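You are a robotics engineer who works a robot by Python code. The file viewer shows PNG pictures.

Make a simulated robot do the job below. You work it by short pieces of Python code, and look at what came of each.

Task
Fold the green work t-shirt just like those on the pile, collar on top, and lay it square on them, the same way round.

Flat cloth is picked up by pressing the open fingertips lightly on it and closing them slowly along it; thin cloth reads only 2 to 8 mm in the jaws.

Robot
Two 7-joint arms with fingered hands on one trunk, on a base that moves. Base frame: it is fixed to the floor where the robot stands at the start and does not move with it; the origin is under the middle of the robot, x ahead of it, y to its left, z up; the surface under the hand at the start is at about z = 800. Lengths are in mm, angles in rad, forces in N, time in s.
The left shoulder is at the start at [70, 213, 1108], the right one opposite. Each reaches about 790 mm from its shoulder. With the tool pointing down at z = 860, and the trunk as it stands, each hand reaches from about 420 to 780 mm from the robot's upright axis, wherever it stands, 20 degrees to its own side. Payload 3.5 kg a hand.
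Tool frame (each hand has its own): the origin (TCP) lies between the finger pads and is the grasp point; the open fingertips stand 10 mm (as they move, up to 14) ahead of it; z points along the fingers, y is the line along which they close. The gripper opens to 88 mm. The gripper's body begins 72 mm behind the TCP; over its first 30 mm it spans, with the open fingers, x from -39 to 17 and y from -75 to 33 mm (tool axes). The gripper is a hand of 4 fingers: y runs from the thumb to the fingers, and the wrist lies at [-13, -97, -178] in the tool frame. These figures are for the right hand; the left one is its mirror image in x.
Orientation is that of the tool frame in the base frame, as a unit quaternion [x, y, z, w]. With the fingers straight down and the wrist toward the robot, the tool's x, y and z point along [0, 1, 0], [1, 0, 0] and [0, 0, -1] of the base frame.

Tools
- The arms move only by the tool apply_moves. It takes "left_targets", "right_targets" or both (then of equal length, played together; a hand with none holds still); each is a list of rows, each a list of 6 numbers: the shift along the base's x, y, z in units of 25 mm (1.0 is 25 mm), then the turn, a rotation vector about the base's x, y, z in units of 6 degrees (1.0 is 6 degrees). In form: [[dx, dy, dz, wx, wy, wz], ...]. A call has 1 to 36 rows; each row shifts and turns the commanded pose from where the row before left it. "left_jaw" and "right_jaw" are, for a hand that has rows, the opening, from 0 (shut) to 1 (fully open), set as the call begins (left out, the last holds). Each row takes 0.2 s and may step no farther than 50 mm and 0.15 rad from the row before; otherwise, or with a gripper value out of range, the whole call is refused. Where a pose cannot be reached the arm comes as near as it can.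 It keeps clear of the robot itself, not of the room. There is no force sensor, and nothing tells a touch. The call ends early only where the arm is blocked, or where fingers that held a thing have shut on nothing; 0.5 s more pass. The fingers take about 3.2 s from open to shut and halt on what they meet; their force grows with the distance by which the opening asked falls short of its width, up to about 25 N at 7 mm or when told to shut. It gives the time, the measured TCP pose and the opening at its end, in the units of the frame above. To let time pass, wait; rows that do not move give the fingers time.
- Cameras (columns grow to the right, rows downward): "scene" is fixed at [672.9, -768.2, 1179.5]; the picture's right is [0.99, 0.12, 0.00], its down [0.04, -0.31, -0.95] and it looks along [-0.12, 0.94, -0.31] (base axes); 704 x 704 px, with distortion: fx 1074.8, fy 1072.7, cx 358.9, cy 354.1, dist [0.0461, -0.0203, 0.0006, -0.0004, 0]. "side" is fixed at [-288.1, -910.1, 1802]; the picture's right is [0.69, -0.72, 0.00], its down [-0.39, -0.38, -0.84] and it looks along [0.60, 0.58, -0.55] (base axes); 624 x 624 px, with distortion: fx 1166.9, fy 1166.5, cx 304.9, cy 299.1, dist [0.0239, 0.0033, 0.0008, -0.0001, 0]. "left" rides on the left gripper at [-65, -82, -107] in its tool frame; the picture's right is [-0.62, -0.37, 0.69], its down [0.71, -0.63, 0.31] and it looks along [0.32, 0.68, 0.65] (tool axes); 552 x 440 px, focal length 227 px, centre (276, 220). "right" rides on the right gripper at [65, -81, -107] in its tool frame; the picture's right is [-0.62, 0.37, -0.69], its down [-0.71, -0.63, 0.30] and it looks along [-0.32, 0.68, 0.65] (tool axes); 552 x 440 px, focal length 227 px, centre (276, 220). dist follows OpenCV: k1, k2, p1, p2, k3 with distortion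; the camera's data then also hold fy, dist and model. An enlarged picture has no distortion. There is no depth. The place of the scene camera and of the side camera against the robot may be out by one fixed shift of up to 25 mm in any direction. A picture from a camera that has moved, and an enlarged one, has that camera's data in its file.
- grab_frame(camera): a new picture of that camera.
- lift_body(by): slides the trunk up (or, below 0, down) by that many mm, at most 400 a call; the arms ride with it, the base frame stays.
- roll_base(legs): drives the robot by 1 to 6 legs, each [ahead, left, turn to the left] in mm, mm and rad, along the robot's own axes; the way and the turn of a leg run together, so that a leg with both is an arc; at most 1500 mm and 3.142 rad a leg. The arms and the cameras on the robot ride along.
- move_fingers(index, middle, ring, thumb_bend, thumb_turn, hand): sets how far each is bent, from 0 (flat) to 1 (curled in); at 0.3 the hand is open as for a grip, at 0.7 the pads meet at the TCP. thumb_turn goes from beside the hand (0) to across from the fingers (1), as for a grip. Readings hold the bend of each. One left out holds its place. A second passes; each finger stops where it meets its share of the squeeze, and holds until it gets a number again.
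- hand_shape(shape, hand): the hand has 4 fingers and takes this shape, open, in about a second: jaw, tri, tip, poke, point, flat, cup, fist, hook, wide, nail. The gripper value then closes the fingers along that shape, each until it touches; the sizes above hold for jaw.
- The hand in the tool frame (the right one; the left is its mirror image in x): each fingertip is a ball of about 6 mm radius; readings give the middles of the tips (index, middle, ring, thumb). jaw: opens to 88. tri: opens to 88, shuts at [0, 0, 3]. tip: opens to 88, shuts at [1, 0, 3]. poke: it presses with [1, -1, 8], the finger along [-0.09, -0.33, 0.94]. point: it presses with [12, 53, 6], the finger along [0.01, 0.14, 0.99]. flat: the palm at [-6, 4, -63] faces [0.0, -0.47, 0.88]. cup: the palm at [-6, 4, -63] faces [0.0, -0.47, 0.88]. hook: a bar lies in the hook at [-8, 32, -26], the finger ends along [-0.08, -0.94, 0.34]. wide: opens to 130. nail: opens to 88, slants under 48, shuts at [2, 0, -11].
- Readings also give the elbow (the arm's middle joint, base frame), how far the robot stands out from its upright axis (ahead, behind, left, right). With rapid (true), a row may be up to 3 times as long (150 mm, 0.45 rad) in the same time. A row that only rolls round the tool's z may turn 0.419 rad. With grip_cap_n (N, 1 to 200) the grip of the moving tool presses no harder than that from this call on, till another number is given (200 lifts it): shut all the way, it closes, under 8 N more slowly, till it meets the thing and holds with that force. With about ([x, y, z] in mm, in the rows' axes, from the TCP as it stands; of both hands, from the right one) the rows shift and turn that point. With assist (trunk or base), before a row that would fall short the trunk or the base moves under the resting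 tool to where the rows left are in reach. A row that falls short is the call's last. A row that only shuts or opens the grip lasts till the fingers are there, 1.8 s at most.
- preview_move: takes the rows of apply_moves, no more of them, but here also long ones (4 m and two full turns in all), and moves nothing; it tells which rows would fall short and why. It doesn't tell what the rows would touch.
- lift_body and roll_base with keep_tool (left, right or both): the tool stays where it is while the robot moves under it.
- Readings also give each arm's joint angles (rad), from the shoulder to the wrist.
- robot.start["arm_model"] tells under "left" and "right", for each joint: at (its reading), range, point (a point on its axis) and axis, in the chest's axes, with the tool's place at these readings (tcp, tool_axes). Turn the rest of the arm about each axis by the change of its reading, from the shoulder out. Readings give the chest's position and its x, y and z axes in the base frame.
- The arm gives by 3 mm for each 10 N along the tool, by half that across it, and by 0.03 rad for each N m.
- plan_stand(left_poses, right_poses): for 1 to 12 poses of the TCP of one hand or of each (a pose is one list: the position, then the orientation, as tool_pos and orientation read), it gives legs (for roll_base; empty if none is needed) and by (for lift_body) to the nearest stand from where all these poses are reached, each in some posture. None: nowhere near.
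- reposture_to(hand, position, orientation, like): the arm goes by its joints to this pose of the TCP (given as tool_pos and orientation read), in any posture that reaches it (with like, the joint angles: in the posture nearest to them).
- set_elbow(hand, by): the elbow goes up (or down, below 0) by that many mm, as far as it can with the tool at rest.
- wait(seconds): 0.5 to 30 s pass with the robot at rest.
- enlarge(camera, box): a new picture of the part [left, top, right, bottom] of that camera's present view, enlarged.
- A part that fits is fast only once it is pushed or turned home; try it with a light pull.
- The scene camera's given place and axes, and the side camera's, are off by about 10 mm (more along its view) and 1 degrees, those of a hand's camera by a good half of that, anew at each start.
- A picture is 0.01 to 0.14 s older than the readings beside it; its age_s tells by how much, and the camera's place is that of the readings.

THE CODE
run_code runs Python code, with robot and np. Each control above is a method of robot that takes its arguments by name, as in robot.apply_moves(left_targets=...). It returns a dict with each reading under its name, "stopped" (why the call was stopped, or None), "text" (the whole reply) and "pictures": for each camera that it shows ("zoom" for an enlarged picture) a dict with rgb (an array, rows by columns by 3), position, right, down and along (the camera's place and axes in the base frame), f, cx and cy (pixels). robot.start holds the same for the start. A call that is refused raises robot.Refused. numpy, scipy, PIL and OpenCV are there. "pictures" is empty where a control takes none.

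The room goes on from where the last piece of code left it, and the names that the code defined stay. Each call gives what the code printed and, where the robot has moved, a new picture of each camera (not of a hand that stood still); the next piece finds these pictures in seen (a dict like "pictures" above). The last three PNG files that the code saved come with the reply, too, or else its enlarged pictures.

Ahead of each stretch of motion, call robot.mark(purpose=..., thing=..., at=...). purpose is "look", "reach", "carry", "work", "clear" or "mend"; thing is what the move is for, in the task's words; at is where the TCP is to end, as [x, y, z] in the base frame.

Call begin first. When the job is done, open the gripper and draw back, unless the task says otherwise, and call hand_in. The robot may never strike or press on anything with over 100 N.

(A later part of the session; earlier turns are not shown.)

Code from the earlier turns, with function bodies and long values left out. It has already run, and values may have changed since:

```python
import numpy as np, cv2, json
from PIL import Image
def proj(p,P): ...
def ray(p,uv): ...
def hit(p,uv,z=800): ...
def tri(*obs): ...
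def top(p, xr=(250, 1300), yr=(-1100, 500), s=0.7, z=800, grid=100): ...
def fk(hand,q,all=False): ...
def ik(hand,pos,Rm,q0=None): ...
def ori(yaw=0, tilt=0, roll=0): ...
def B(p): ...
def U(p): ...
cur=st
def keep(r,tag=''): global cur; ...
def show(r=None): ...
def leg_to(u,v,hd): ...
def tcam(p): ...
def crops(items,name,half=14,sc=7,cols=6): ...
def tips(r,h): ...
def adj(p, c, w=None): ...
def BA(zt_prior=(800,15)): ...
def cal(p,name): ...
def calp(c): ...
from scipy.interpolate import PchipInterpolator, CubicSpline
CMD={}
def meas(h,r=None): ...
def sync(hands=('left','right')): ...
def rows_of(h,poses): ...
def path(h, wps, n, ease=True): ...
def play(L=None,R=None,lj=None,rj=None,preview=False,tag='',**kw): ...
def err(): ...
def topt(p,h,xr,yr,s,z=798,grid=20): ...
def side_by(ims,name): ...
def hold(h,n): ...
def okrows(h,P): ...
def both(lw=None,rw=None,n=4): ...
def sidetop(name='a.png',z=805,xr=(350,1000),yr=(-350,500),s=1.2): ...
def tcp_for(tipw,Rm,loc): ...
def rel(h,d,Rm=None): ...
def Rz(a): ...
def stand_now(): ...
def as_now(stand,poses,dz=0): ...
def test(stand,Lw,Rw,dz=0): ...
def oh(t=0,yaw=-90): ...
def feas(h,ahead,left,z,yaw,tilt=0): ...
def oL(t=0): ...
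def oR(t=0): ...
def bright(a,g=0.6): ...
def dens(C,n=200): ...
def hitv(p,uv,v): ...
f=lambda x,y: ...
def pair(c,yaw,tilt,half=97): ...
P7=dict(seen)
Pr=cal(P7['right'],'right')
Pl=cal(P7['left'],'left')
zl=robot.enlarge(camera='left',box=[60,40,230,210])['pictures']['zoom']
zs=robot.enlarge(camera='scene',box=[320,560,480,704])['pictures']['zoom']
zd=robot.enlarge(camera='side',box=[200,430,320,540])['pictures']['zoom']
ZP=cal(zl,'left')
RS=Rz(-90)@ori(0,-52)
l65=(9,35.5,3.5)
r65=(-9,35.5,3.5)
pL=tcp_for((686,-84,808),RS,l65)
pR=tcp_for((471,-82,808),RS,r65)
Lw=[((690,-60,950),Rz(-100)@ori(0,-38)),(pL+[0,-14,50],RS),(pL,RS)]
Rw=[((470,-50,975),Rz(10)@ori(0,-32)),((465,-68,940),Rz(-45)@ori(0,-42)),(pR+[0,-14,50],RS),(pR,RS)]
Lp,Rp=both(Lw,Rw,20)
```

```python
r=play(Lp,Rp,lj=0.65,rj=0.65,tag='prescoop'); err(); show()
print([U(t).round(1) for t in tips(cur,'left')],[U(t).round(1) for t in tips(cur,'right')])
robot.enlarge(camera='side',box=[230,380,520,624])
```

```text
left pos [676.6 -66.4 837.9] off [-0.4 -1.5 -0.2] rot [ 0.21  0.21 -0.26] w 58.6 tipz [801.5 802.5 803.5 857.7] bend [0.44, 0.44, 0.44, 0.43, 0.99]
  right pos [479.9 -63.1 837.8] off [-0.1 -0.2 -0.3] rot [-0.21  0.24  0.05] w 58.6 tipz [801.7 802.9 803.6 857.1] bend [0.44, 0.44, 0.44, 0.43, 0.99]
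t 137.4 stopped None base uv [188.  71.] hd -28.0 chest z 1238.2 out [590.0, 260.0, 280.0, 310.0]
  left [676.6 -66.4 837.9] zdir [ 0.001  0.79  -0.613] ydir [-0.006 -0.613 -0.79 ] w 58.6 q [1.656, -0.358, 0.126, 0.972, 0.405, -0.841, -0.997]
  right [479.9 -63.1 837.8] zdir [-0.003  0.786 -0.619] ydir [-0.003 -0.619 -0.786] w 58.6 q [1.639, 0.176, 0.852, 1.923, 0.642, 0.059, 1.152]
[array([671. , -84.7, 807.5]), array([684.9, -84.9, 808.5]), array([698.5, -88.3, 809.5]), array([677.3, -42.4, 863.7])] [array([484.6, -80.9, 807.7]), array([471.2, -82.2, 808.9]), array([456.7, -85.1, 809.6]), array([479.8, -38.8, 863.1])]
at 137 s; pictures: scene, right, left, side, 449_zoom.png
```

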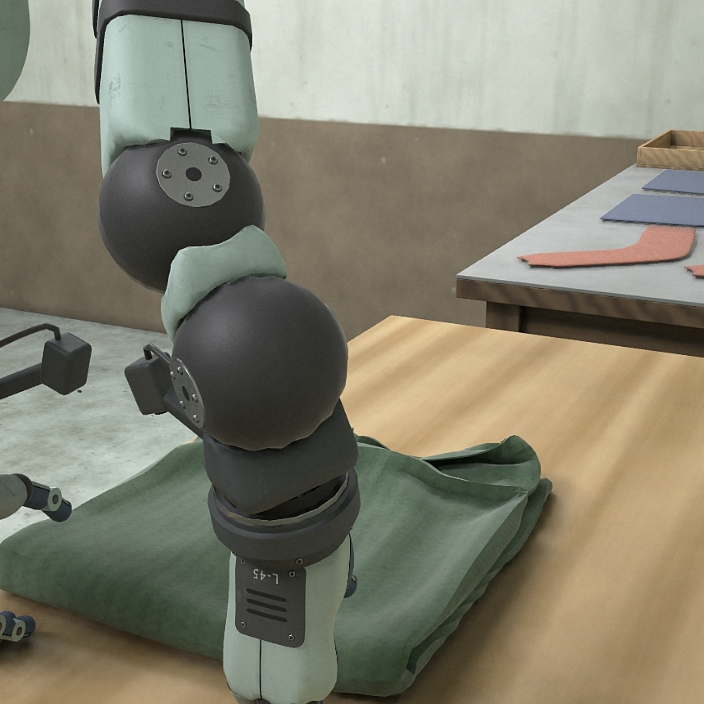

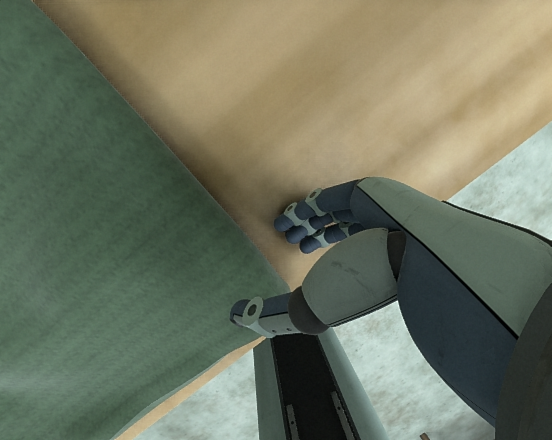

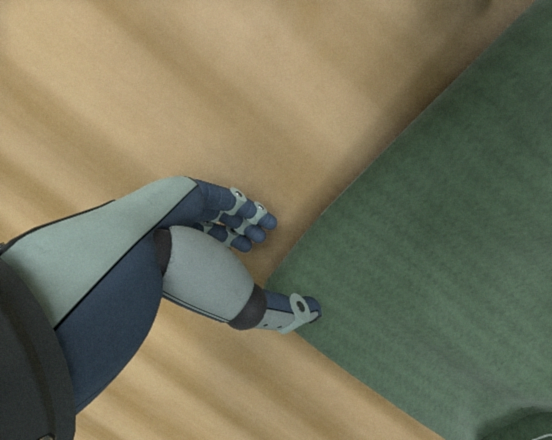

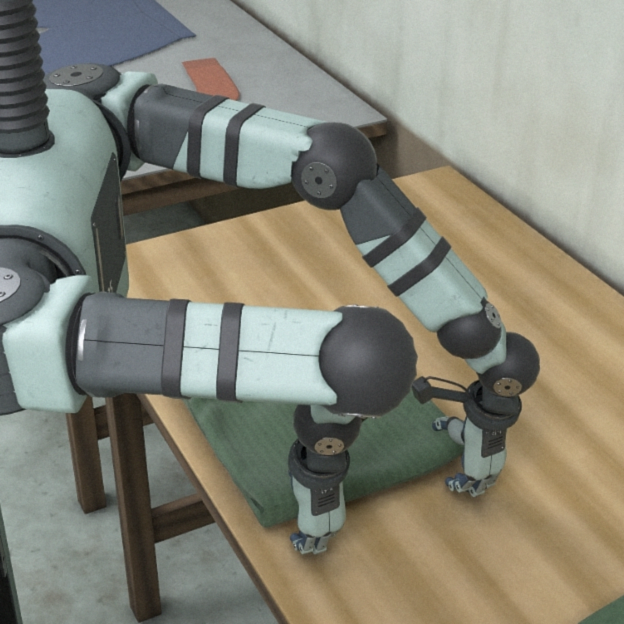

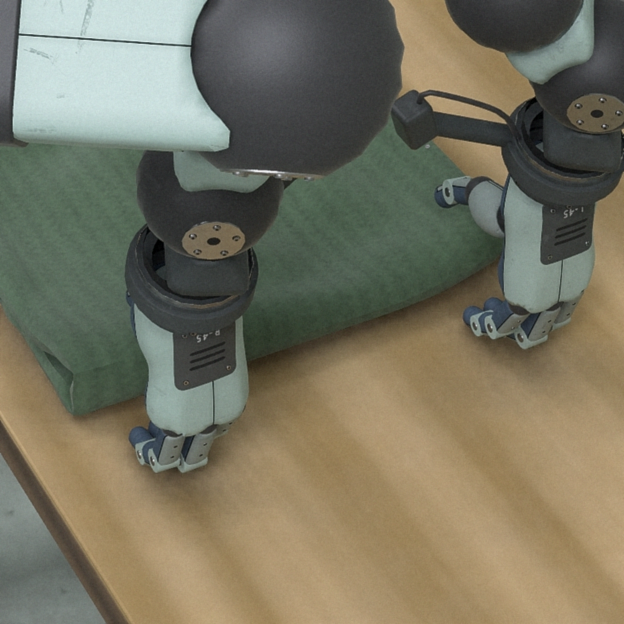

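```python
Lp,Rp=both([rel('left',(0,12,-4))],[rel('right',(0,11,-4.5))],2)
r=play(Lp,Rp,tag='sc1'); err()
dzl=max(0,(meas('left')[0]-CMD['left'][0])[2]-0.3); dzr=max(0,(meas('right')[0]-CMD['right'][0])[2]-0.3)
Lp,Rp=both([rel('left',(0,40,dzl))],[rel('right',(0,40,dzr))],6)
r=play(Lp,Rp,tag='sc2'); err()
robot.enlarge(camera='side',box=[230,380,520,624]); robot.enlarge(camera='right',box=[190,150,390,350]); robot.enlarge(camera='left',box=[170,150,370,350])
```

```text
left pos [677.4 -55.3 835.6] off [ 0.4 -2.4  1.5] rot [-0.01 -0.04 -0.36] w 58.4 tipz [799.3 802.5 801.4 855.3] bend [0.44, 0.45, 0.44, 0.43, 0.99]
  right pos [479.6 -53.6 834.4] off [-0.4 -1.7  0.8] rot [-0.47  0.25 -0.05] w 57.8 tipz [798.4 801.  800.3 853.6] bend [0.44, 0.46, 0.44, 0.43, 0.99]
  left pos [676.8 -15.5 836.4] off [-0.2 -2.6  1.1] rot [-0.19  0.14 -0.25] w 59.8 tipz [800.2 801.3 802.2 856. ] bend [0.44, 0.44, 0.44, 0.43, 0.99]
  right pos [479.7 -14.  835.5] off [-0.3 -2.1  1.4] rot [-0.6   0.07  0.01] w 59.4 tipz [799.6 799.  801.4 854.7] bend [0.44, 0.43, 0.44, 0.43, 0.99]
at 142 s; pictures: scene, right, left, side, 453_zoom.png, 454_zoom.png, 455_zoom.png
```

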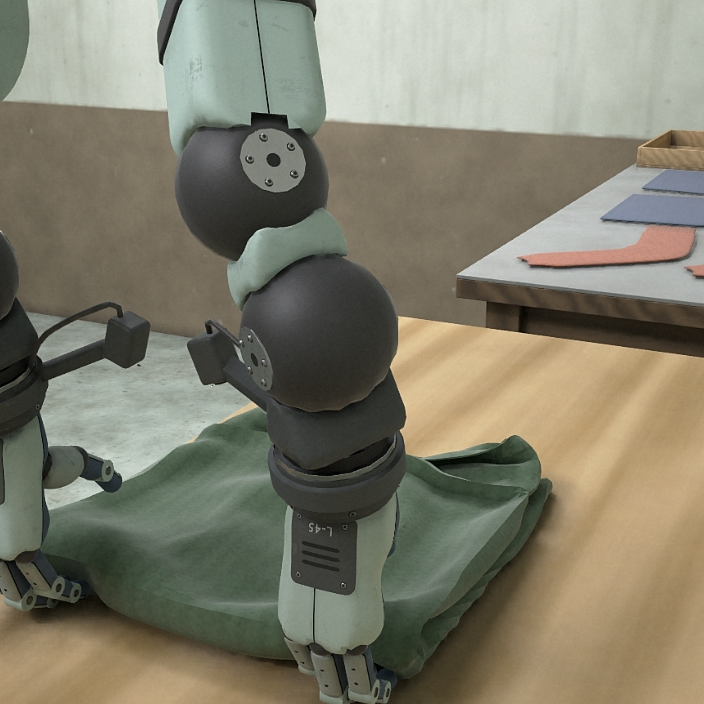

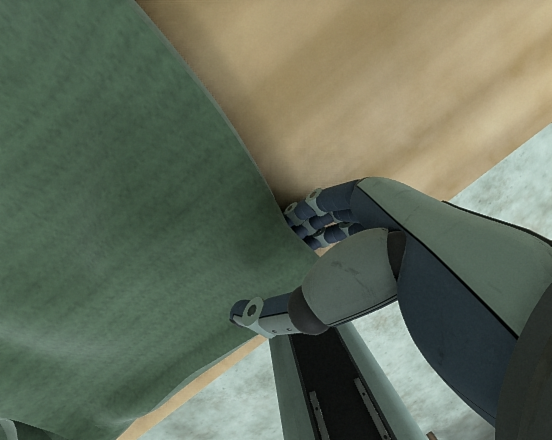

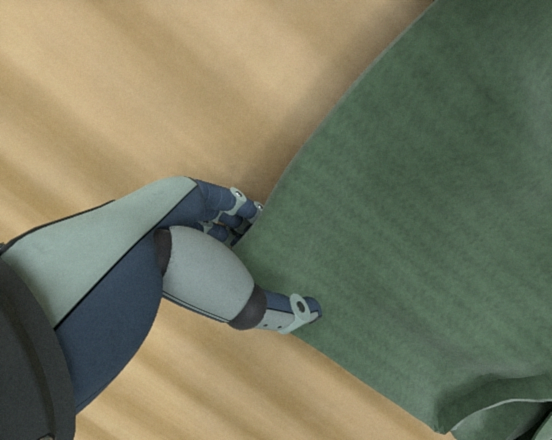

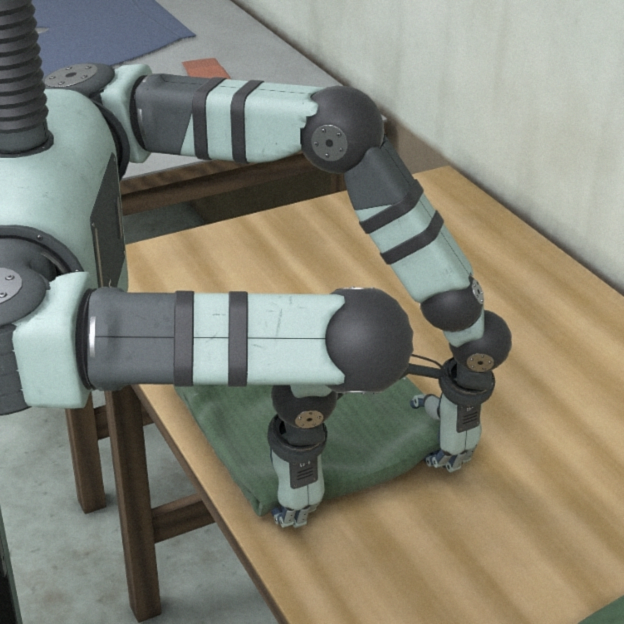

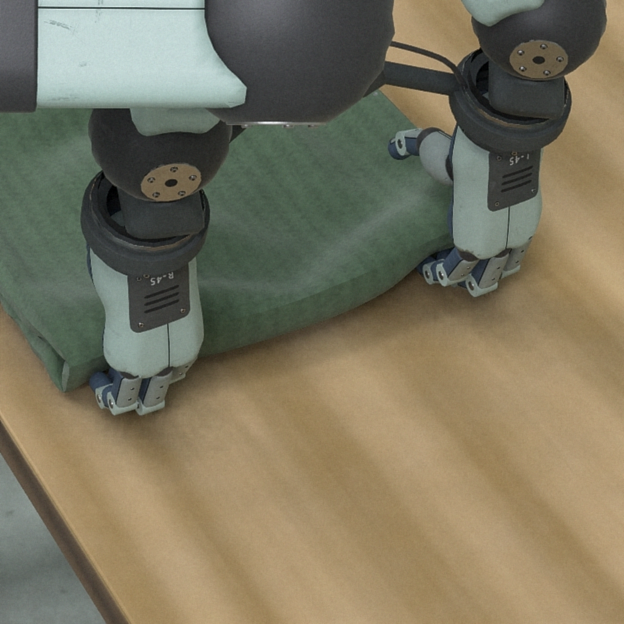

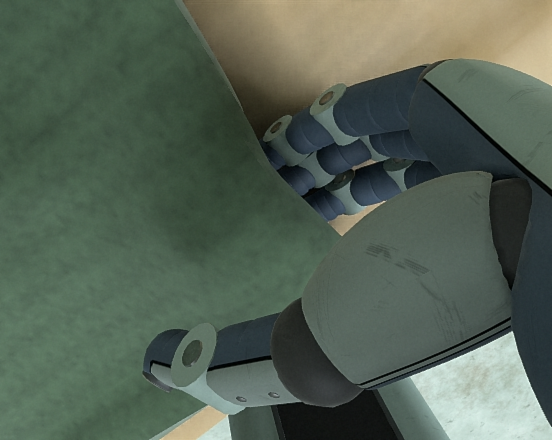

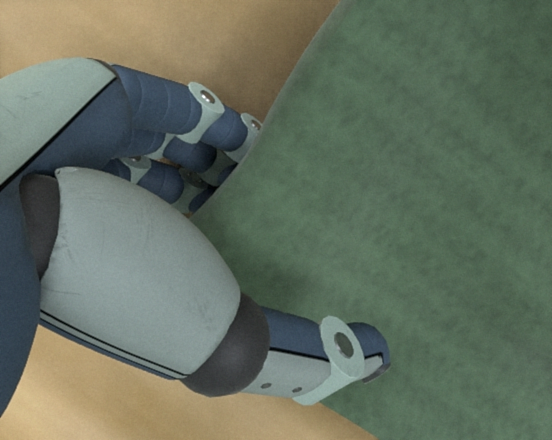

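```python
def sink(h):
    p,Rm=CMD[h]; zs=[0,0,0.8,2,3.4,4.8,6.2,7.6,9,10.4,11.5,12,12,12]
    return [(p+[0,0,-z],Rm) for z in zs]
r=play(sink('left'),sink('right'),lj=0,rj=0,tag='clamp'); err(); print(cur['left_fingertips'],cur['right_fingertips'])
robot.enlarge(camera='side',box=[230,380,520,624]); robot.enlarge(camera='right',box=[190,150,390,350]); robot.enlarge(camera='left',box=[170,150,370,350])
```

```text
left pos [676.6 -14.6 823.5] off [-0.4 -1.7  0.2] rot [ 0.21  0.21 -0.26] w 0.0 tipz [813.1 813.1 815.1 824.9] bend [0.68, 0.7, 0.71, 0.67, 1.0]
  right pos [479.5 -12.6 822.4] off [-0.5 -0.7  0.3] rot [0.07 0.14 0.1 ] w 0.0 tipz [811.2 811.5 817.1 824.2] bend [0.7, 0.71, 0.72, 0.67, 1.0]
[[-6.2, 2.7, 3.7], [8.9, 2.6, 3.7], [23.1, 1.5, 1.8], [0.0, -11.5, 2.8]] [[5.4, 3.4, 4.1], [-10.6, 2.8, 4.4], [-23.6, -1.6, 1.0], [0.2, -12.0, 2.7]]
at 151 s; pictures: scene, right, left, side, 458_zoom.png, 459_zoom.png, 460_zoom.png
```

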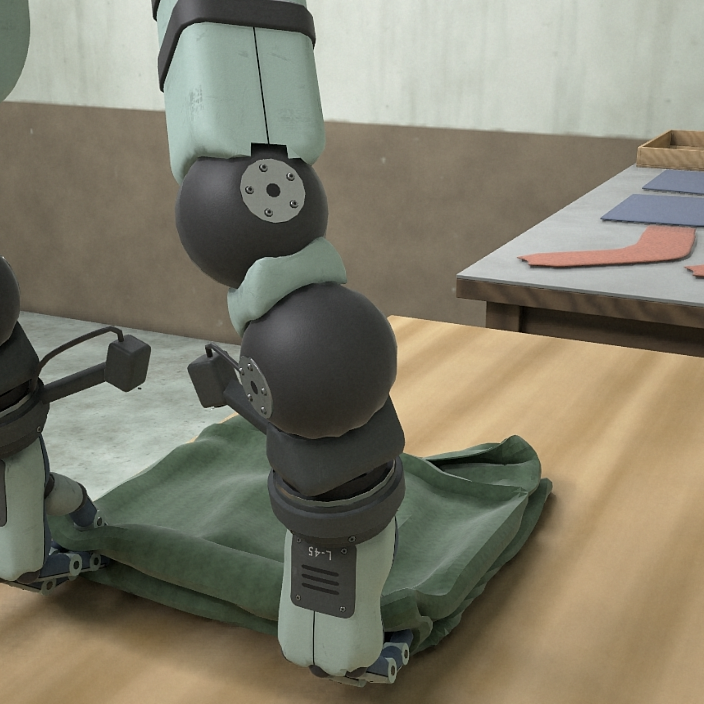

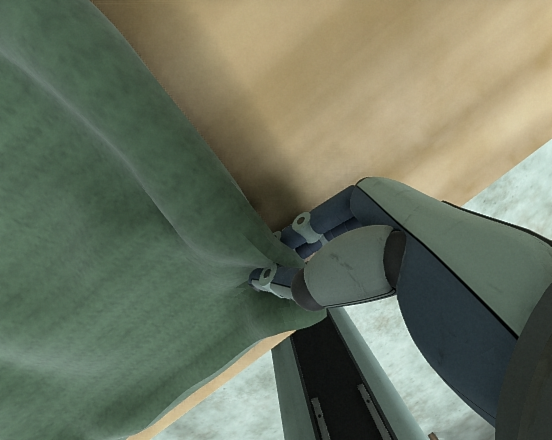

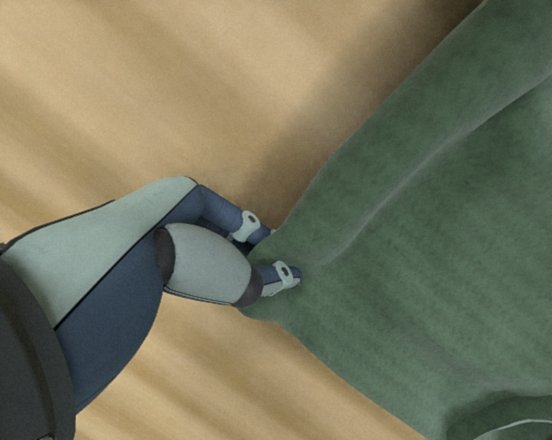

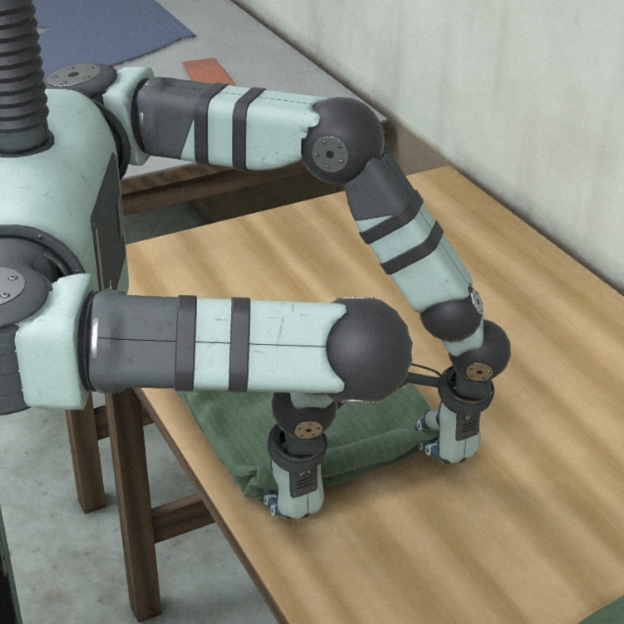

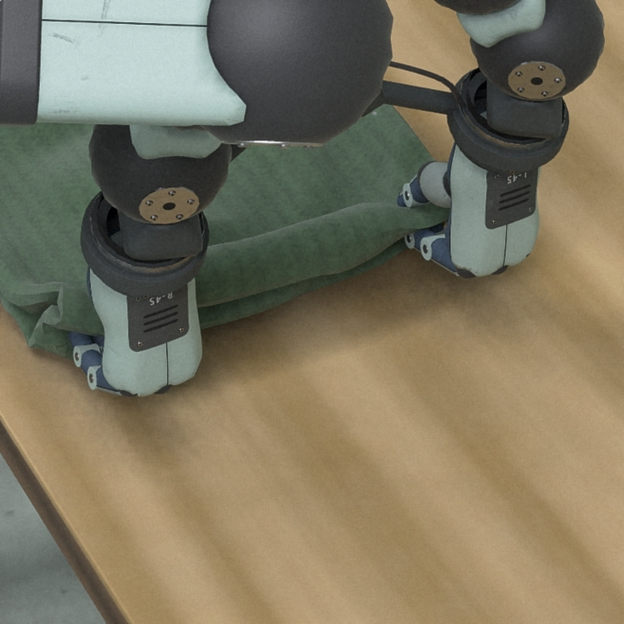

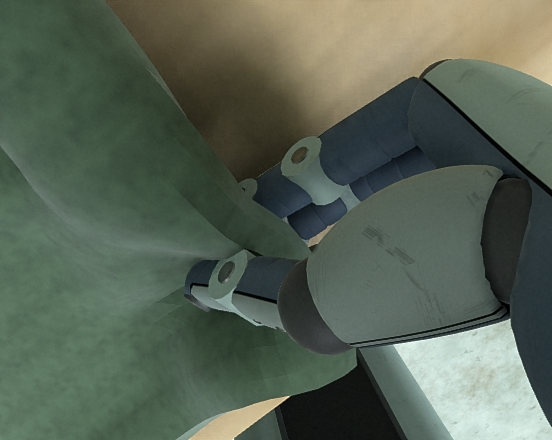

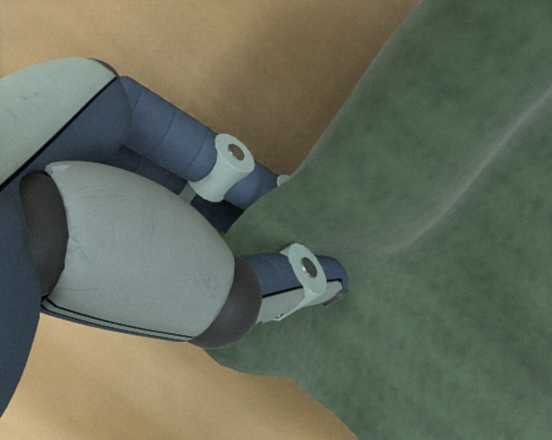

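```python
robot.mark(purpose='carry',thing='folded green work t-shirt to the pile',at=B([490,-516,868]).tolist())
def pr2(c,yaw,tilt,half=99.5): return pair(c,yaw,tilt,half)
ways=[((578.5,-12,880),-90,-46),((578.5,5,980),-90,-36)]
Lp,Rp=both([pr2(*w)[0] for w in ways],[pr2(*w)[1] for w in ways],9)
pv=play(Lp,Rp,preview=True)
if 'every row' in pv['text']:
    r=play(Lp,Rp,tag='packup'); err()
```

```text
every row is in reach
left fingertips at the last pose, as now bent (base frame): [[636.0, -215.0, 975.0], [651.0, -220.0, 975.0], [664.0, -224.0, 978.0], [646.0, -206.0, 984.0]]
right fingertips at the last pose, as now bent (base frame): [[460.0, -154.0, 975.0], [445.0, -148.0, 975.0], [433.0, -143.0, 980.0], [458.0, -141.0, 984.0]]
  left pos [677.8   4.6 979.2] off [-0.2 -0.4 -0.8] rot [-0.02  0.26 -0.04] w 0.0 tipz [966.8 967.2 971.7 977.7] bend [0.68, 0.7, 0.71, 0.67, 1.0]
  right pos [479.4   4.7 979.8] off [ 0.4 -0.3 -0.2] rot [-0.21  0.11 -0.09] w 0.0 tipz [968.5 968.6 974.  978.6] bend [0.69, 0.71, 0.72, 0.68, 1.0]
at 154 s; pictures: scene, right, left, side
```

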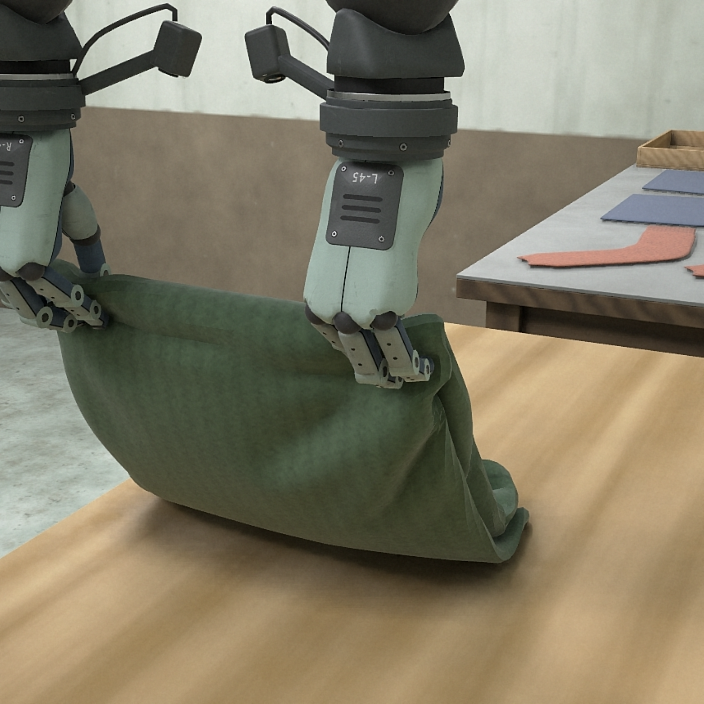

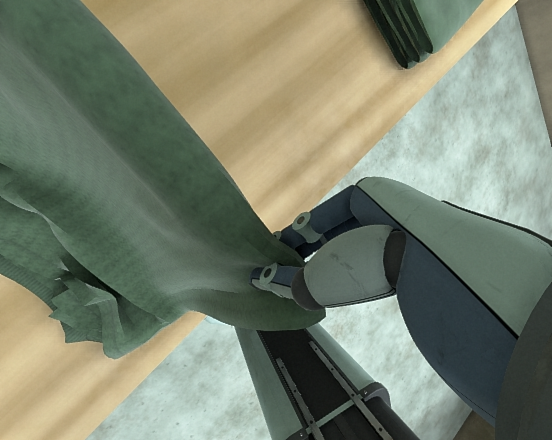

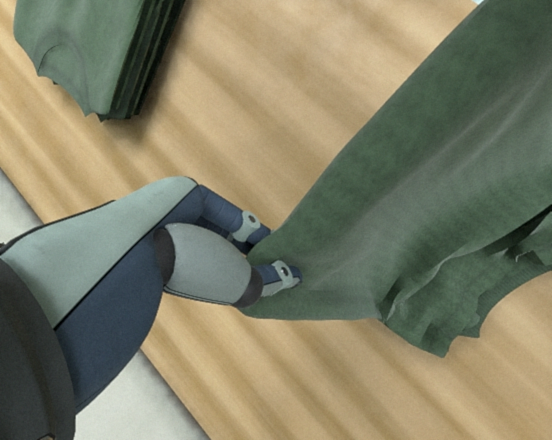

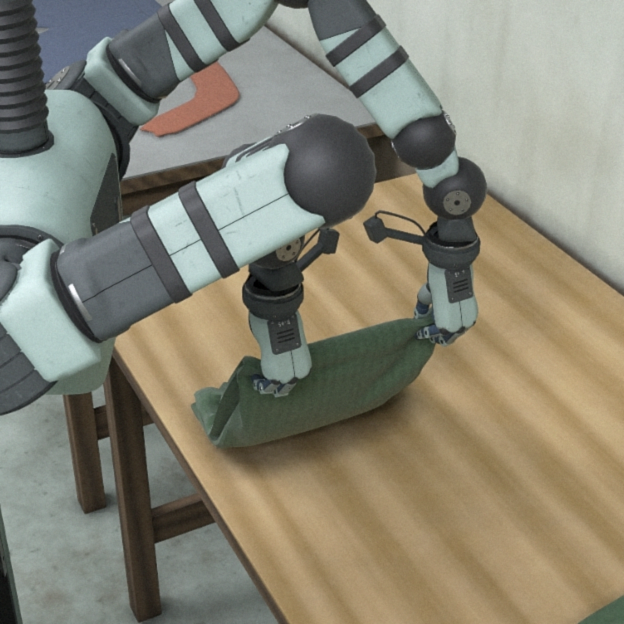

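```python
ZPa=cal(robot.enlarge(camera='left',box=[0,0,200,160])['pictures']['zoom'],'left')
def pstate():
    (a,Ra),(b,Rb)=CMD['left'],CMD['right']; d=a-b
    yaw=np.degrees(np.arctan2(-d[0],d[1])); z=Rz(-yaw)@(Ra[:,2]+Rb[:,2])
    return np.r_[(a+b)/2,yaw,np.degrees(np.arctan2(z[0],-z[2])),np.linalg.norm(d)/2]
def ppath(ways,n,ease=True):
    S=np.array([pstate()]+[np.r_[w[0],w[1],w[2],w[3] if len(w)>3 else 99.5] for w in ways],float)
    d=np.linalg.norm(np.diff(S[:,:3],axis=0),axis=1)+2.6*np.linalg.norm(np.diff(S[:,3:5],axis=0),axis=1)+1e-3
    s=np.r_[0,np.cumsum(d)];s/=s[-1]
    while True:
        t=np.arange(1,n+1)/n
        if ease: t=np.clip(0.35*t+0.65*t*t*(3-2*t),0,1)
        X=PchipInterpolator(s,S)(t); PP=[pair(x[:3],x[3],x[4],x[5]) for x in X]
        L=[p[0] for p in PP];R=[p[1] for p in PP]
        if okrows('left',L) and okrows('right',R): return L,R
        n+=1
u0,v0,h0=stand_now(); b0=np.array([u0,v0,0]);Q=Rz(h0)
ways=[((580,10,1090),-90,-25),((590,-10,1175),-86,-15),(b0+Q@[455,60,1222],h0-32,-2),(b0+Q@[500,0,1228],h0,8)]
print(pstate(),ways)
Lp,Rp=ppath(ways,22); print(len(Lp))
pv=play(Lp,Rp,preview=True)
if 'every row' in pv['text']:
    r=play(Lp,Rp,tag='packturn'); err(); show()
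```

```text
[578.5   5.  980.  -90.  -36.   99.5] [((580, 10, 1090), -90, -25), ((590, -10, 1175), -86, -15), (array([ 623.8566649 ,  -91.02904326, 1222.        ]), np.float64(-59.79509903343455), -2), (array([ 635.68594546, -165.090289  , 1228.        ]), np.float64(-27.795099033434557), 8)]
22
every row is in reach
left fingertips at the last pose, as now bent (base frame): [[618.0, -303.0, 1225.0], [628.0, -292.0, 1223.0], [638.0, -280.0, 1227.0], [611.0, -287.0, 1223.0]]
right fingertips at the last pose, as now bent (base frame): [[481.0, -430.0, 1224.0], [469.0, -441.0, 1224.0], [457.0, -446.0, 1227.0], [467.0, -423.0, 1223.0]]
  left pos [ 682.4  -77.9 1227.6] off [ 0.3 -0.8 -0.4] rot [ 0.09 -0.12 -0.04] w 0.0 tipz [1217.5 1217.5 1221.9 1217.7] bend [0.68, 0.7, 0.71, 0.67, 1.0]
  right pos [ 589.3 -252.9 1227.9] off [ 0.1  0.2 -0.1] rot [-0.08 -0.28 -0.15] w 0.0 tipz [1218.7 1217.9 1220.7 1217.3] bend [0.68, 0.71, 0.72, 0.68, 1.0]
t 161.0 stopped None base uv [188.  71.] hd -28.0 chest z 1237.5 out [540.0, 260.0, 320.0, 360.0]
  left [ 682.4  -77.9 1227.6] zdir [ 0.125 -0.063 -0.99 ] ydir [ 0.875 -0.463  0.14 ] w 0.0 q [2.868, 0.213, 0.675, 2.002, 0.691, -0.175, 0.063]
  right [ 589.3 -252.9 1227.9] zdir [ 0.128 -0.067 -0.99 ] ydir [ 0.874 -0.464  0.144] w 0.0 q [2.723, 0.342, 0.906, 1.983, 0.953, -0.11, -0.009]
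at 161 s; pictures: scene, right, left, side, 465_zoom.png
```

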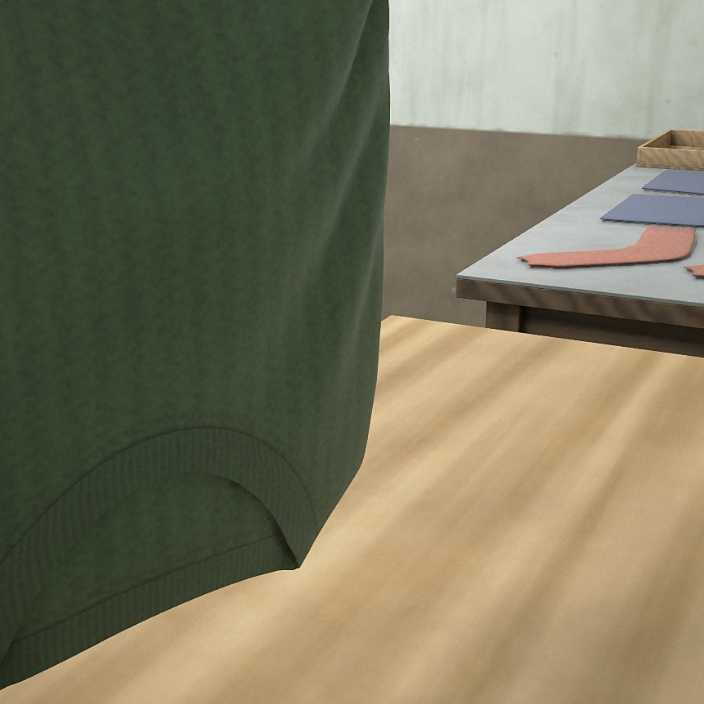

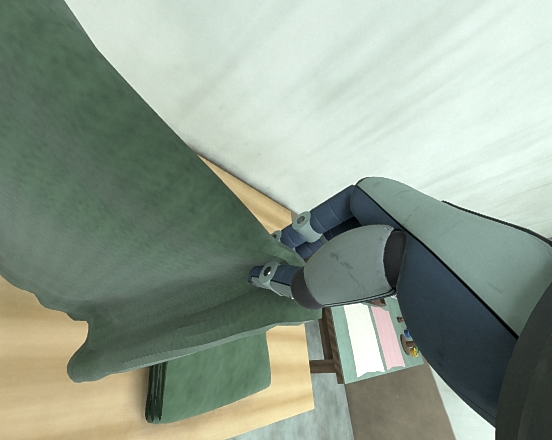

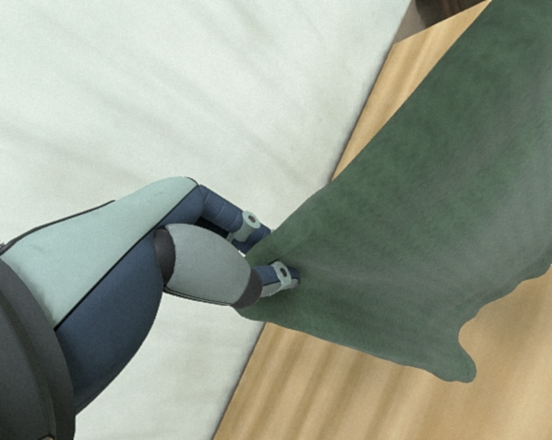

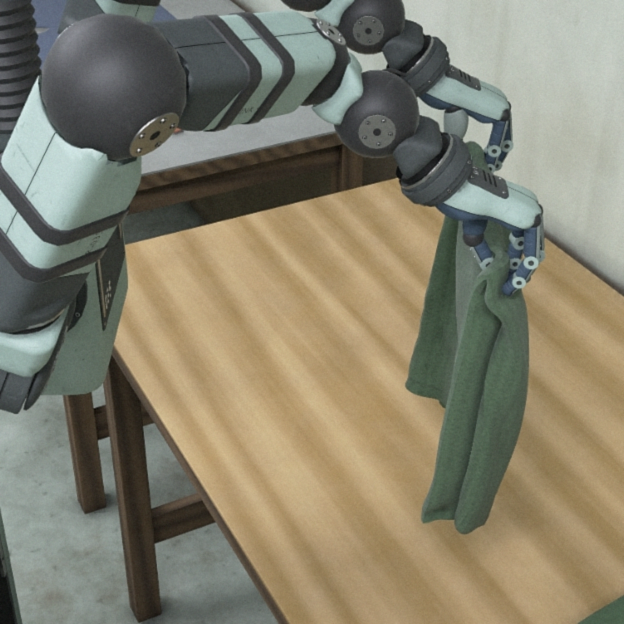

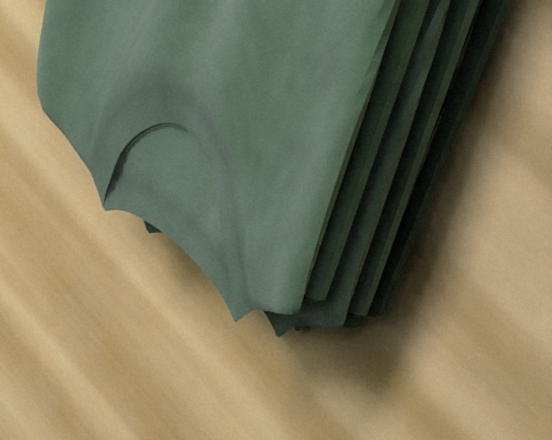

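```python
P8=dict(seen)
Pr=cal(P8['right'],'right');Pl=cal(P8['left'],'left');Ps=cal(P8['scene'],'scene');Pd=cal(P8['side'],'side')
R0c=calp('R0');Z1c=calp('Z1')
print('pile collar R',tri((ZPa,(106,209)),(R0c,(376.3,377))));print('pile collar L',tri((ZPa,(236,322)),(R0c,(346.5,329.3)),(Z1c,(320.5,42))))
print('pile shoulder L',tri((ZPa,(297,313)),(Z1c,(294,20))),'shoulder R',tri((ZPa,(41,105)),(R0c,(391.5,414))))
c=pstate(); n=Rz(c[3])@[1,0,0]; l=Rz(c[3])@[0,1,0]
def onplane(p,uv,off=0):
    o,d=ray(p,uv); X=o+d*((c[:3]+off*n-o)@n)/(d@n); return np.array([(X-c[:3])@n,(X-c[:3])@l,X[2]-c[2]]).round()
for nm,uv in (('collar L',(298,568)),('shoulder L',(362,465)),('neck low',(200,474))): print(nm,[onplane(Ps,uv,o) for o in (-20,0,20)])
def loc(X): return np.array([(X-c[:3])@n,(X-c[:3])@l,X[2]-c[2]]).round()
X,e=tri((Pd,(407,388)),(Pl,(473,380)));print('hem L',loc(X),e)
X,e=tri((Pd,(423,521)),(Pr,(72,380)));print('hem R',loc(X),e)
ZPb=cal(robot.enlarge(camera='right',box=[120,310,320,440])['pictures']['zoom'],'right')
zd=robot.enlarge(camera='side',box=[370,250,570,560])['pictures']['zoom']
side_by([top(ZPa,(420,880),(-720,-300),1.5,842,50),top(ZPb,(420,880),(-720,-300),1.5,850,50)],'a.png'); bright(zd['rgb'],0.8).resize((900,900)).save('b.png')
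```

```text
pile collar R (array([ 829.82465815, -554.52518978,  838.52142647]), [np.float64(1.3236178696730572), np.float64(1.3236178696727807)])
pile collar L (array([ 816.35598733, -412.82135382,  837.16505759]), [np.float64(1.765472341307307), np.float64(1.2380715953866417), np.float64(0.5359689001529825)])
pile shoulder L (array([ 773.09555431, -354.60671509,  849.79990785]), [np.float64(2.467348885937648), np.float64(2.467348885937773)]) shoulder R (array([ 804.03336065, -623.93008218,  848.27417379]), [np.float64(0.9883464293705118), np.float64(0.9883464293706853)])
collar L [array([ -20.,   97., -346.]), array([  -0.,   84., -332.]), array([  20.,   70., -318.])]
shoulder L [array([ -20.,  138., -299.]), array([  -0.,  123., -287.]), array([  20.,  108., -276.])]
neck low [array([ -20.,   43., -277.]), array([  -0.,   32., -267.]), array([  20.,   21., -257.])]
hem L [ -64.  108. -293.] [np.float64(0.6515499752732168), np.float64(0.6515499752730765)]
hem R [ -61. -109. -297.] [np.float64(1.694343670791824), np.float64(1.6943436707916328)]
at 162 s; pictures: a.png, b.png
```

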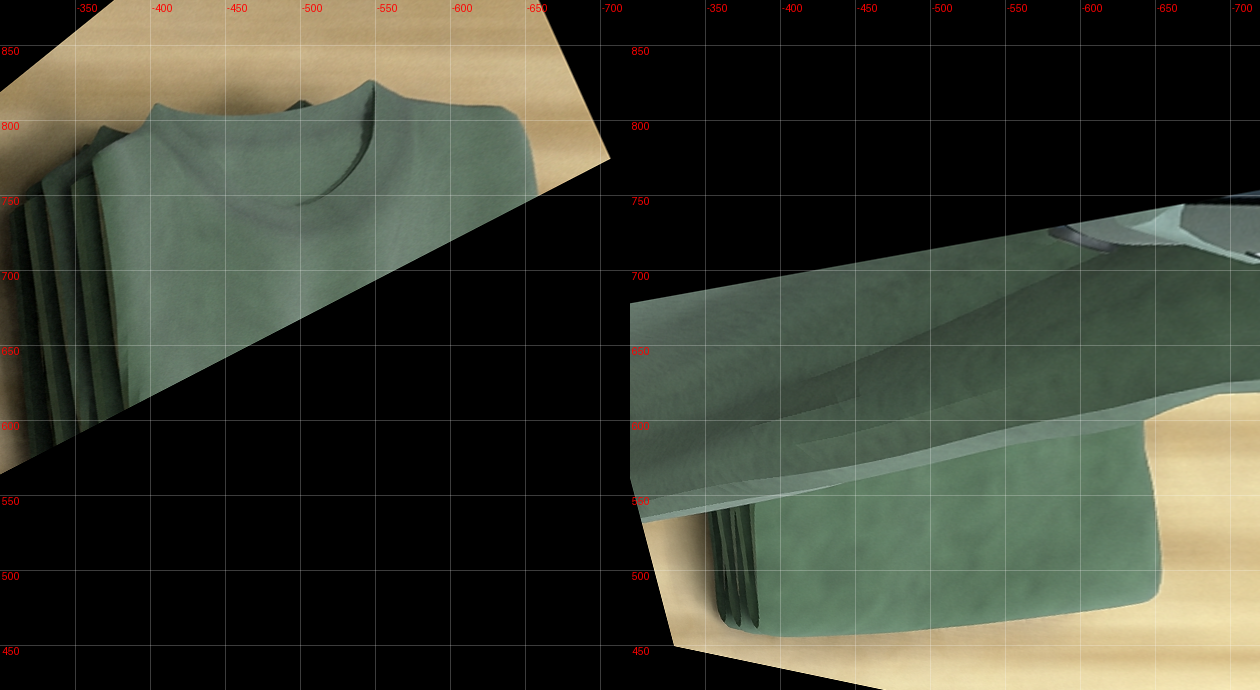

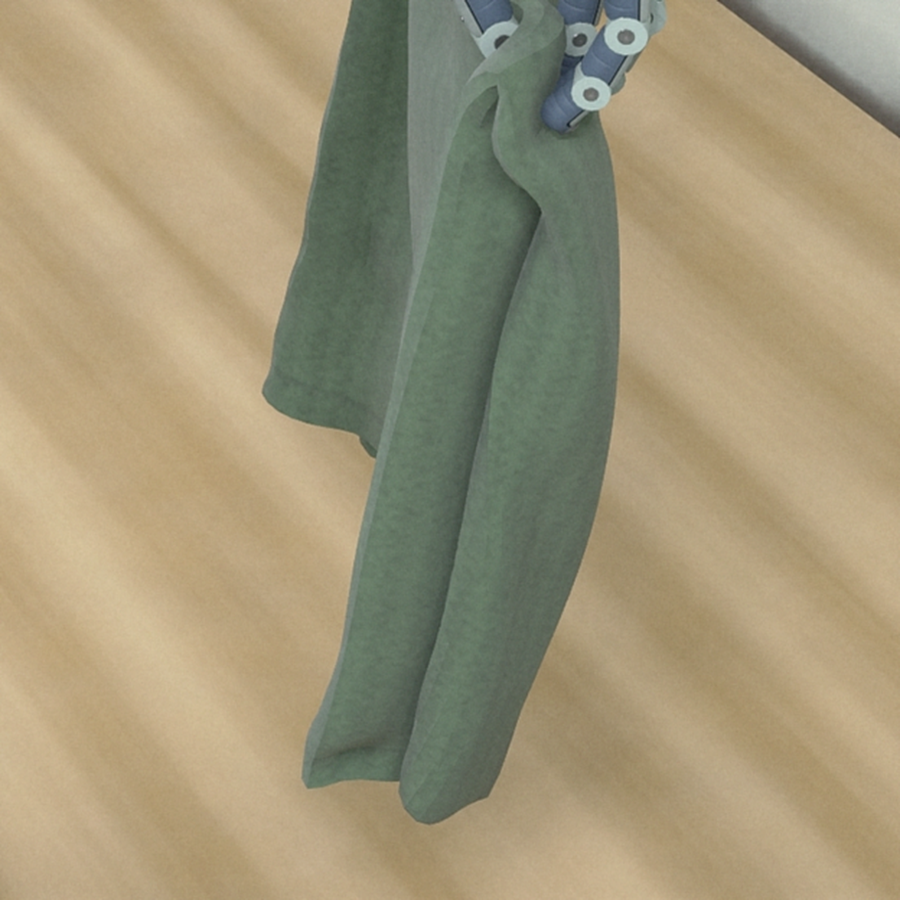

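```python
PA=4.6; PN=np.array([470,-520,0.]); ax=Rz(PA)@np.array([1.,0,0]); ay=Rz(PA)@np.array([0,1.,0])
def onax(u,z,side=0): return PN+ax*(u-470)+ay*side+[0,0,z]
sa=onax(168,0)
wa=[(onax(780,1222),PA,14),(onax(895,1190),PA,20),(onax(915,1152),PA,22),(onax(900,1128),PA,24),(onax(870,1100),PA,27),(onax(835,1075),PA,30)]
print(test((sa[0],sa[1],PA),[pr2(*w)[0] for w in wa],[pr2(*w)[1] for w in wa]))
for bu in (40,20,0):
    sb=onax(bu,0); wb=[(onax(835-168+bu,1075),PA,30),(onax(620,975),PA,38),(onax(545,900),PA,46),(onax(500,872),PA,52),(onax(450,872),PA,52)]
    print(bu,test((sb[0],sb[1],PA),[pr2(*w)[0] for w in wb],[pr2(*w)[1] for w in wb]))
r=keep(robot.roll_base(legs=[leg_to(sa[0],sa[1],PA)]),'base8'); sync(); show(); print(stand_now(),pstate())
```

```text
every row is in reach
40 left hand would fall short: row 5 (row 5: joint 6 at its end (1 is at the shoulder); short by 44.0 mm and 0.0 rad; another posture of the arm reaches the last pose; with assist the robot looks for a place from which the rows are in reach)
right hand would fall short: row 5 (row 5: joint 6 at its end (1 is at the shoulder); short by 45.0 mm and 0.0 rad; another posture of the arm reaches the last pose; with assist the robot looks for a place from which the rows are in reach)
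20 left hand would fall short: row 5 (row 5: joint 6 at its end (1 is at the shoulder); short by 22.0 mm and 0.0 rad; another posture of the arm reaches the last pose; with assist the robot looks for a place from which the rows are in reach)
right hand would fall short: row 5 (row 5: joint 6 at its end (1 is at the shoulder); short by 24.0 mm and 0.0 rad; another posture of the arm reaches the last pose; with assist the robot looks for a place from which the rows are in reach)
0 right hand would fall short: row 5 (row 5: joint 6 at its end (1 is at the shoulder); short by 5.0 mm and 0.0 rad; another posture of the arm reaches the last pose; with assist the robot looks for a place from which the rows are in reach)
t 166.2 stopped None base uv [ 171. -552.] hd 5.2 chest z 1237.5 out [540.0, 260.0, 320.0, 360.0]
  left [ 668.7 -407.4 1227.8] zdir [ 0.141  0.016 -0.99 ] ydir [0.986 0.087 0.142] w 0.0 q [2.868, 0.211, 0.677, 2.0, 0.691, -0.175, 0.063]
  right [ 685.7 -604.6 1227.9] zdir [ 0.143  0.014 -0.99 ] ydir [0.986 0.086 0.143] w 0.0 q [2.726, 0.342, 0.906, 1.986, 0.955, -0.11, -0.007]
(np.float64(178.1157314542101), np.float64(-552.3013545235352), np.float64(5.266700105640359)) [ 677.18094178 -505.99899663 1227.85          4.93567381    8.19102903
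   98.96668631]
at 166 s; pictures: scene, right, left, side
```

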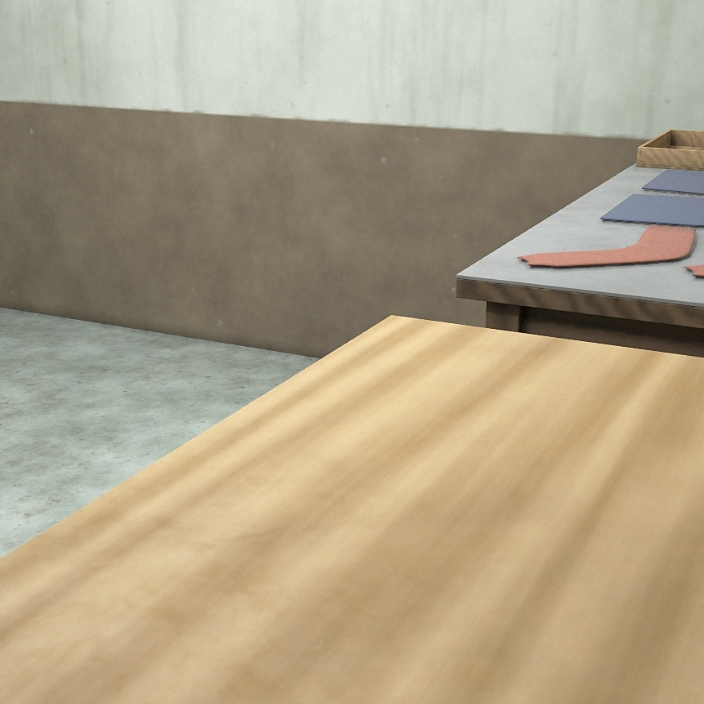

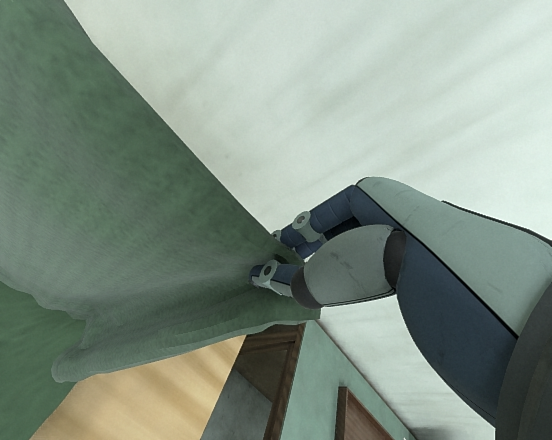

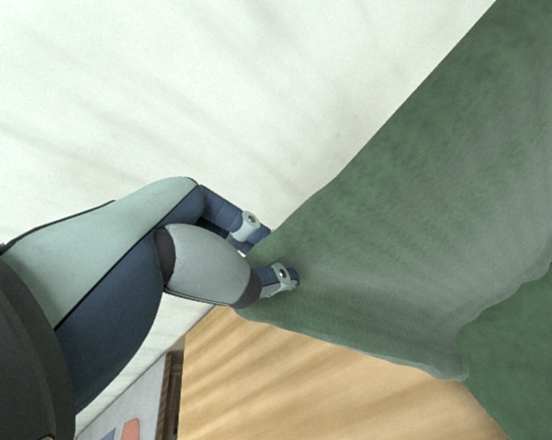

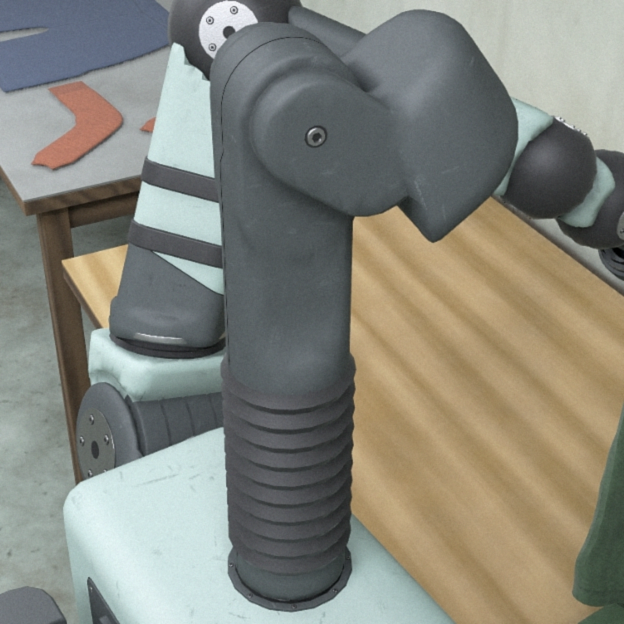

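```python
wa=[(onax(790,1220),PA,14),(onax(895,1190),PA,20),(onax(915,1155),PA,22),(onax(900,1128),PA,24),(onax(870,1100),PA,27),(onax(835,1075),PA,30)]
Lp,Rp=ppath(wa,22)
pv=play(Lp,Rp,preview=True)
if 'every row' in pv['text']:
    r=play(Lp,Rp,tag='lay1'); err()
```

```text
every row is in reach
left fingertips at the last pose, as now bent (base frame): [[657.0, -645.0, 1073.0], [661.0, -631.0, 1073.0], [661.0, -616.0, 1075.0], [645.0, -633.0, 1066.0]]
right fingertips at the last pose, as now bent (base frame): [[611.0, -827.0, 1073.0], [606.0, -842.0, 1073.0], [598.0, -853.0, 1073.0], [597.0, -828.0, 1067.0]]
  left pos [ 825.6 -390.5 1074.5] off [-0.2  1.1 -0.5] rot [-0.14 -0.18  0.31] w 0.0 tipz [1066.7 1066.3 1068.6 1060.4] bend [0.68, 0.7, 0.71, 0.67, 1.0]
  right pos [ 842.  -589.  1074.8] off [ 0.2  1.  -0.2] rot [ 0.09 -0.13  0.04] w 0.0 tipz [1067.4 1066.4 1067.1 1061.4] bend [0.68, 0.71, 0.72, 0.68, 1.0]
at 177 s; pictures: scene, right, left, side
```

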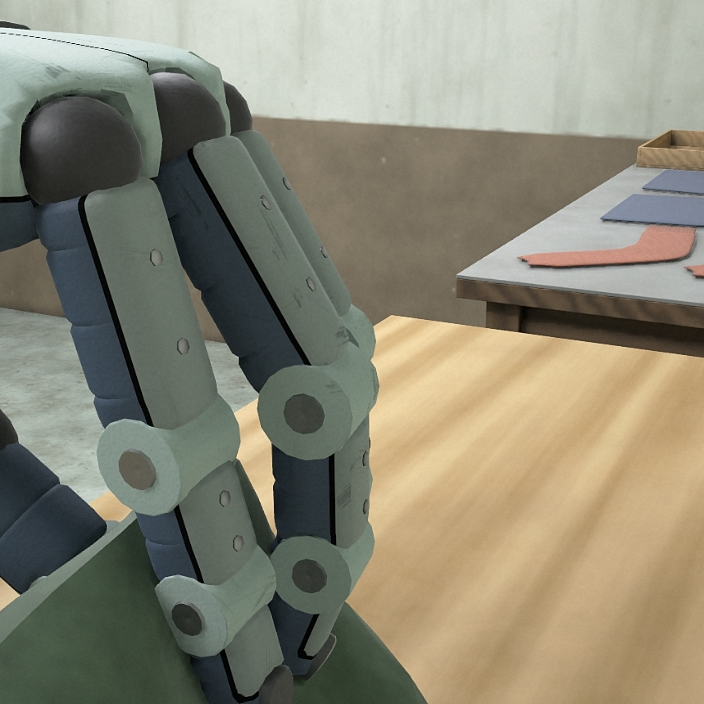

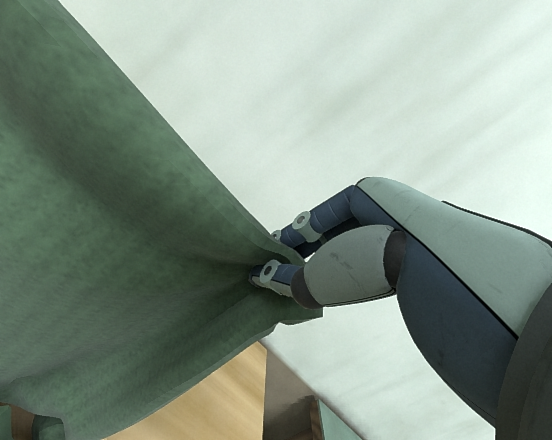

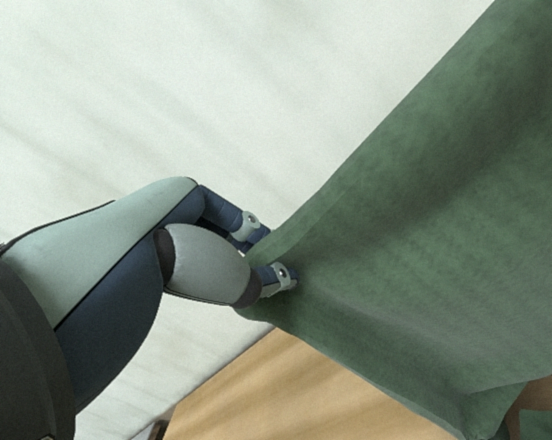

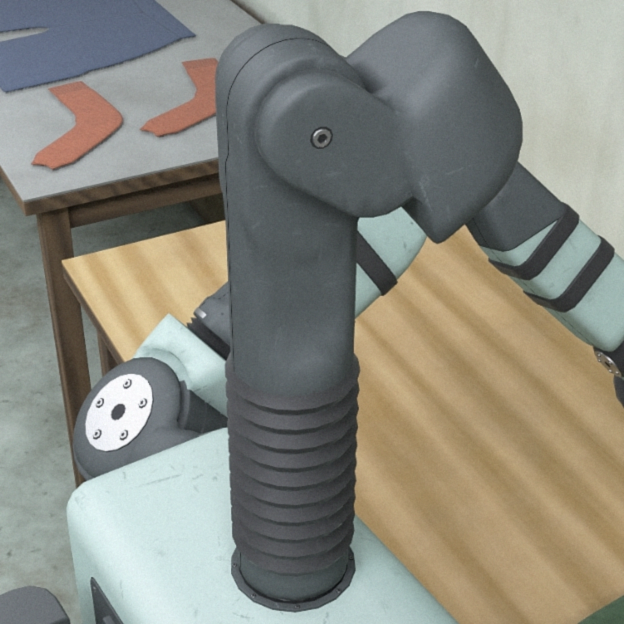

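```python
u0,v0,h0=stand_now()
d=Rz(-h0)@(-150*ax)
r=keep(robot.roll_base(legs=[[float(d[0]),float(d[1]),0.0]]),'base9'); sync(); show(); print(stand_now(),pstate(),(pstate()[:3]-PN)@ay)
robot.enlarge(camera='side',box=[500,450,624,624])
```

```text
t 178.8 stopped None base uv [  28. -563.] hd 5.4 chest z 1236.6 out [690.0, 260.0, 280.0, 310.0]
  left [ 678.5 -402.4 1074.1] zdir [ 0.501  0.041 -0.865] ydir [0.861 0.075 0.503] w 0.0 q [2.225, 0.059, 0.473, 1.688, 0.463, 0.625, -0.014]
  right [ 694.1 -600.8 1074.4] zdir [ 0.5    0.042 -0.865] ydir [0.862 0.069 0.502] w 0.0 q [2.155, 0.171, 0.646, 1.682, 0.586, 0.677, -0.119]
(np.float64(31.962618903866474), np.float64(-563.3881796708254), np.float64(5.277832317259383)) [ 686.29272168 -501.59241439 1074.25          4.50271778   30.15667114
   99.46719308] 1.0018489196197375
at 180 s; pictures: scene, right, left, side, 481_zoom.png
```

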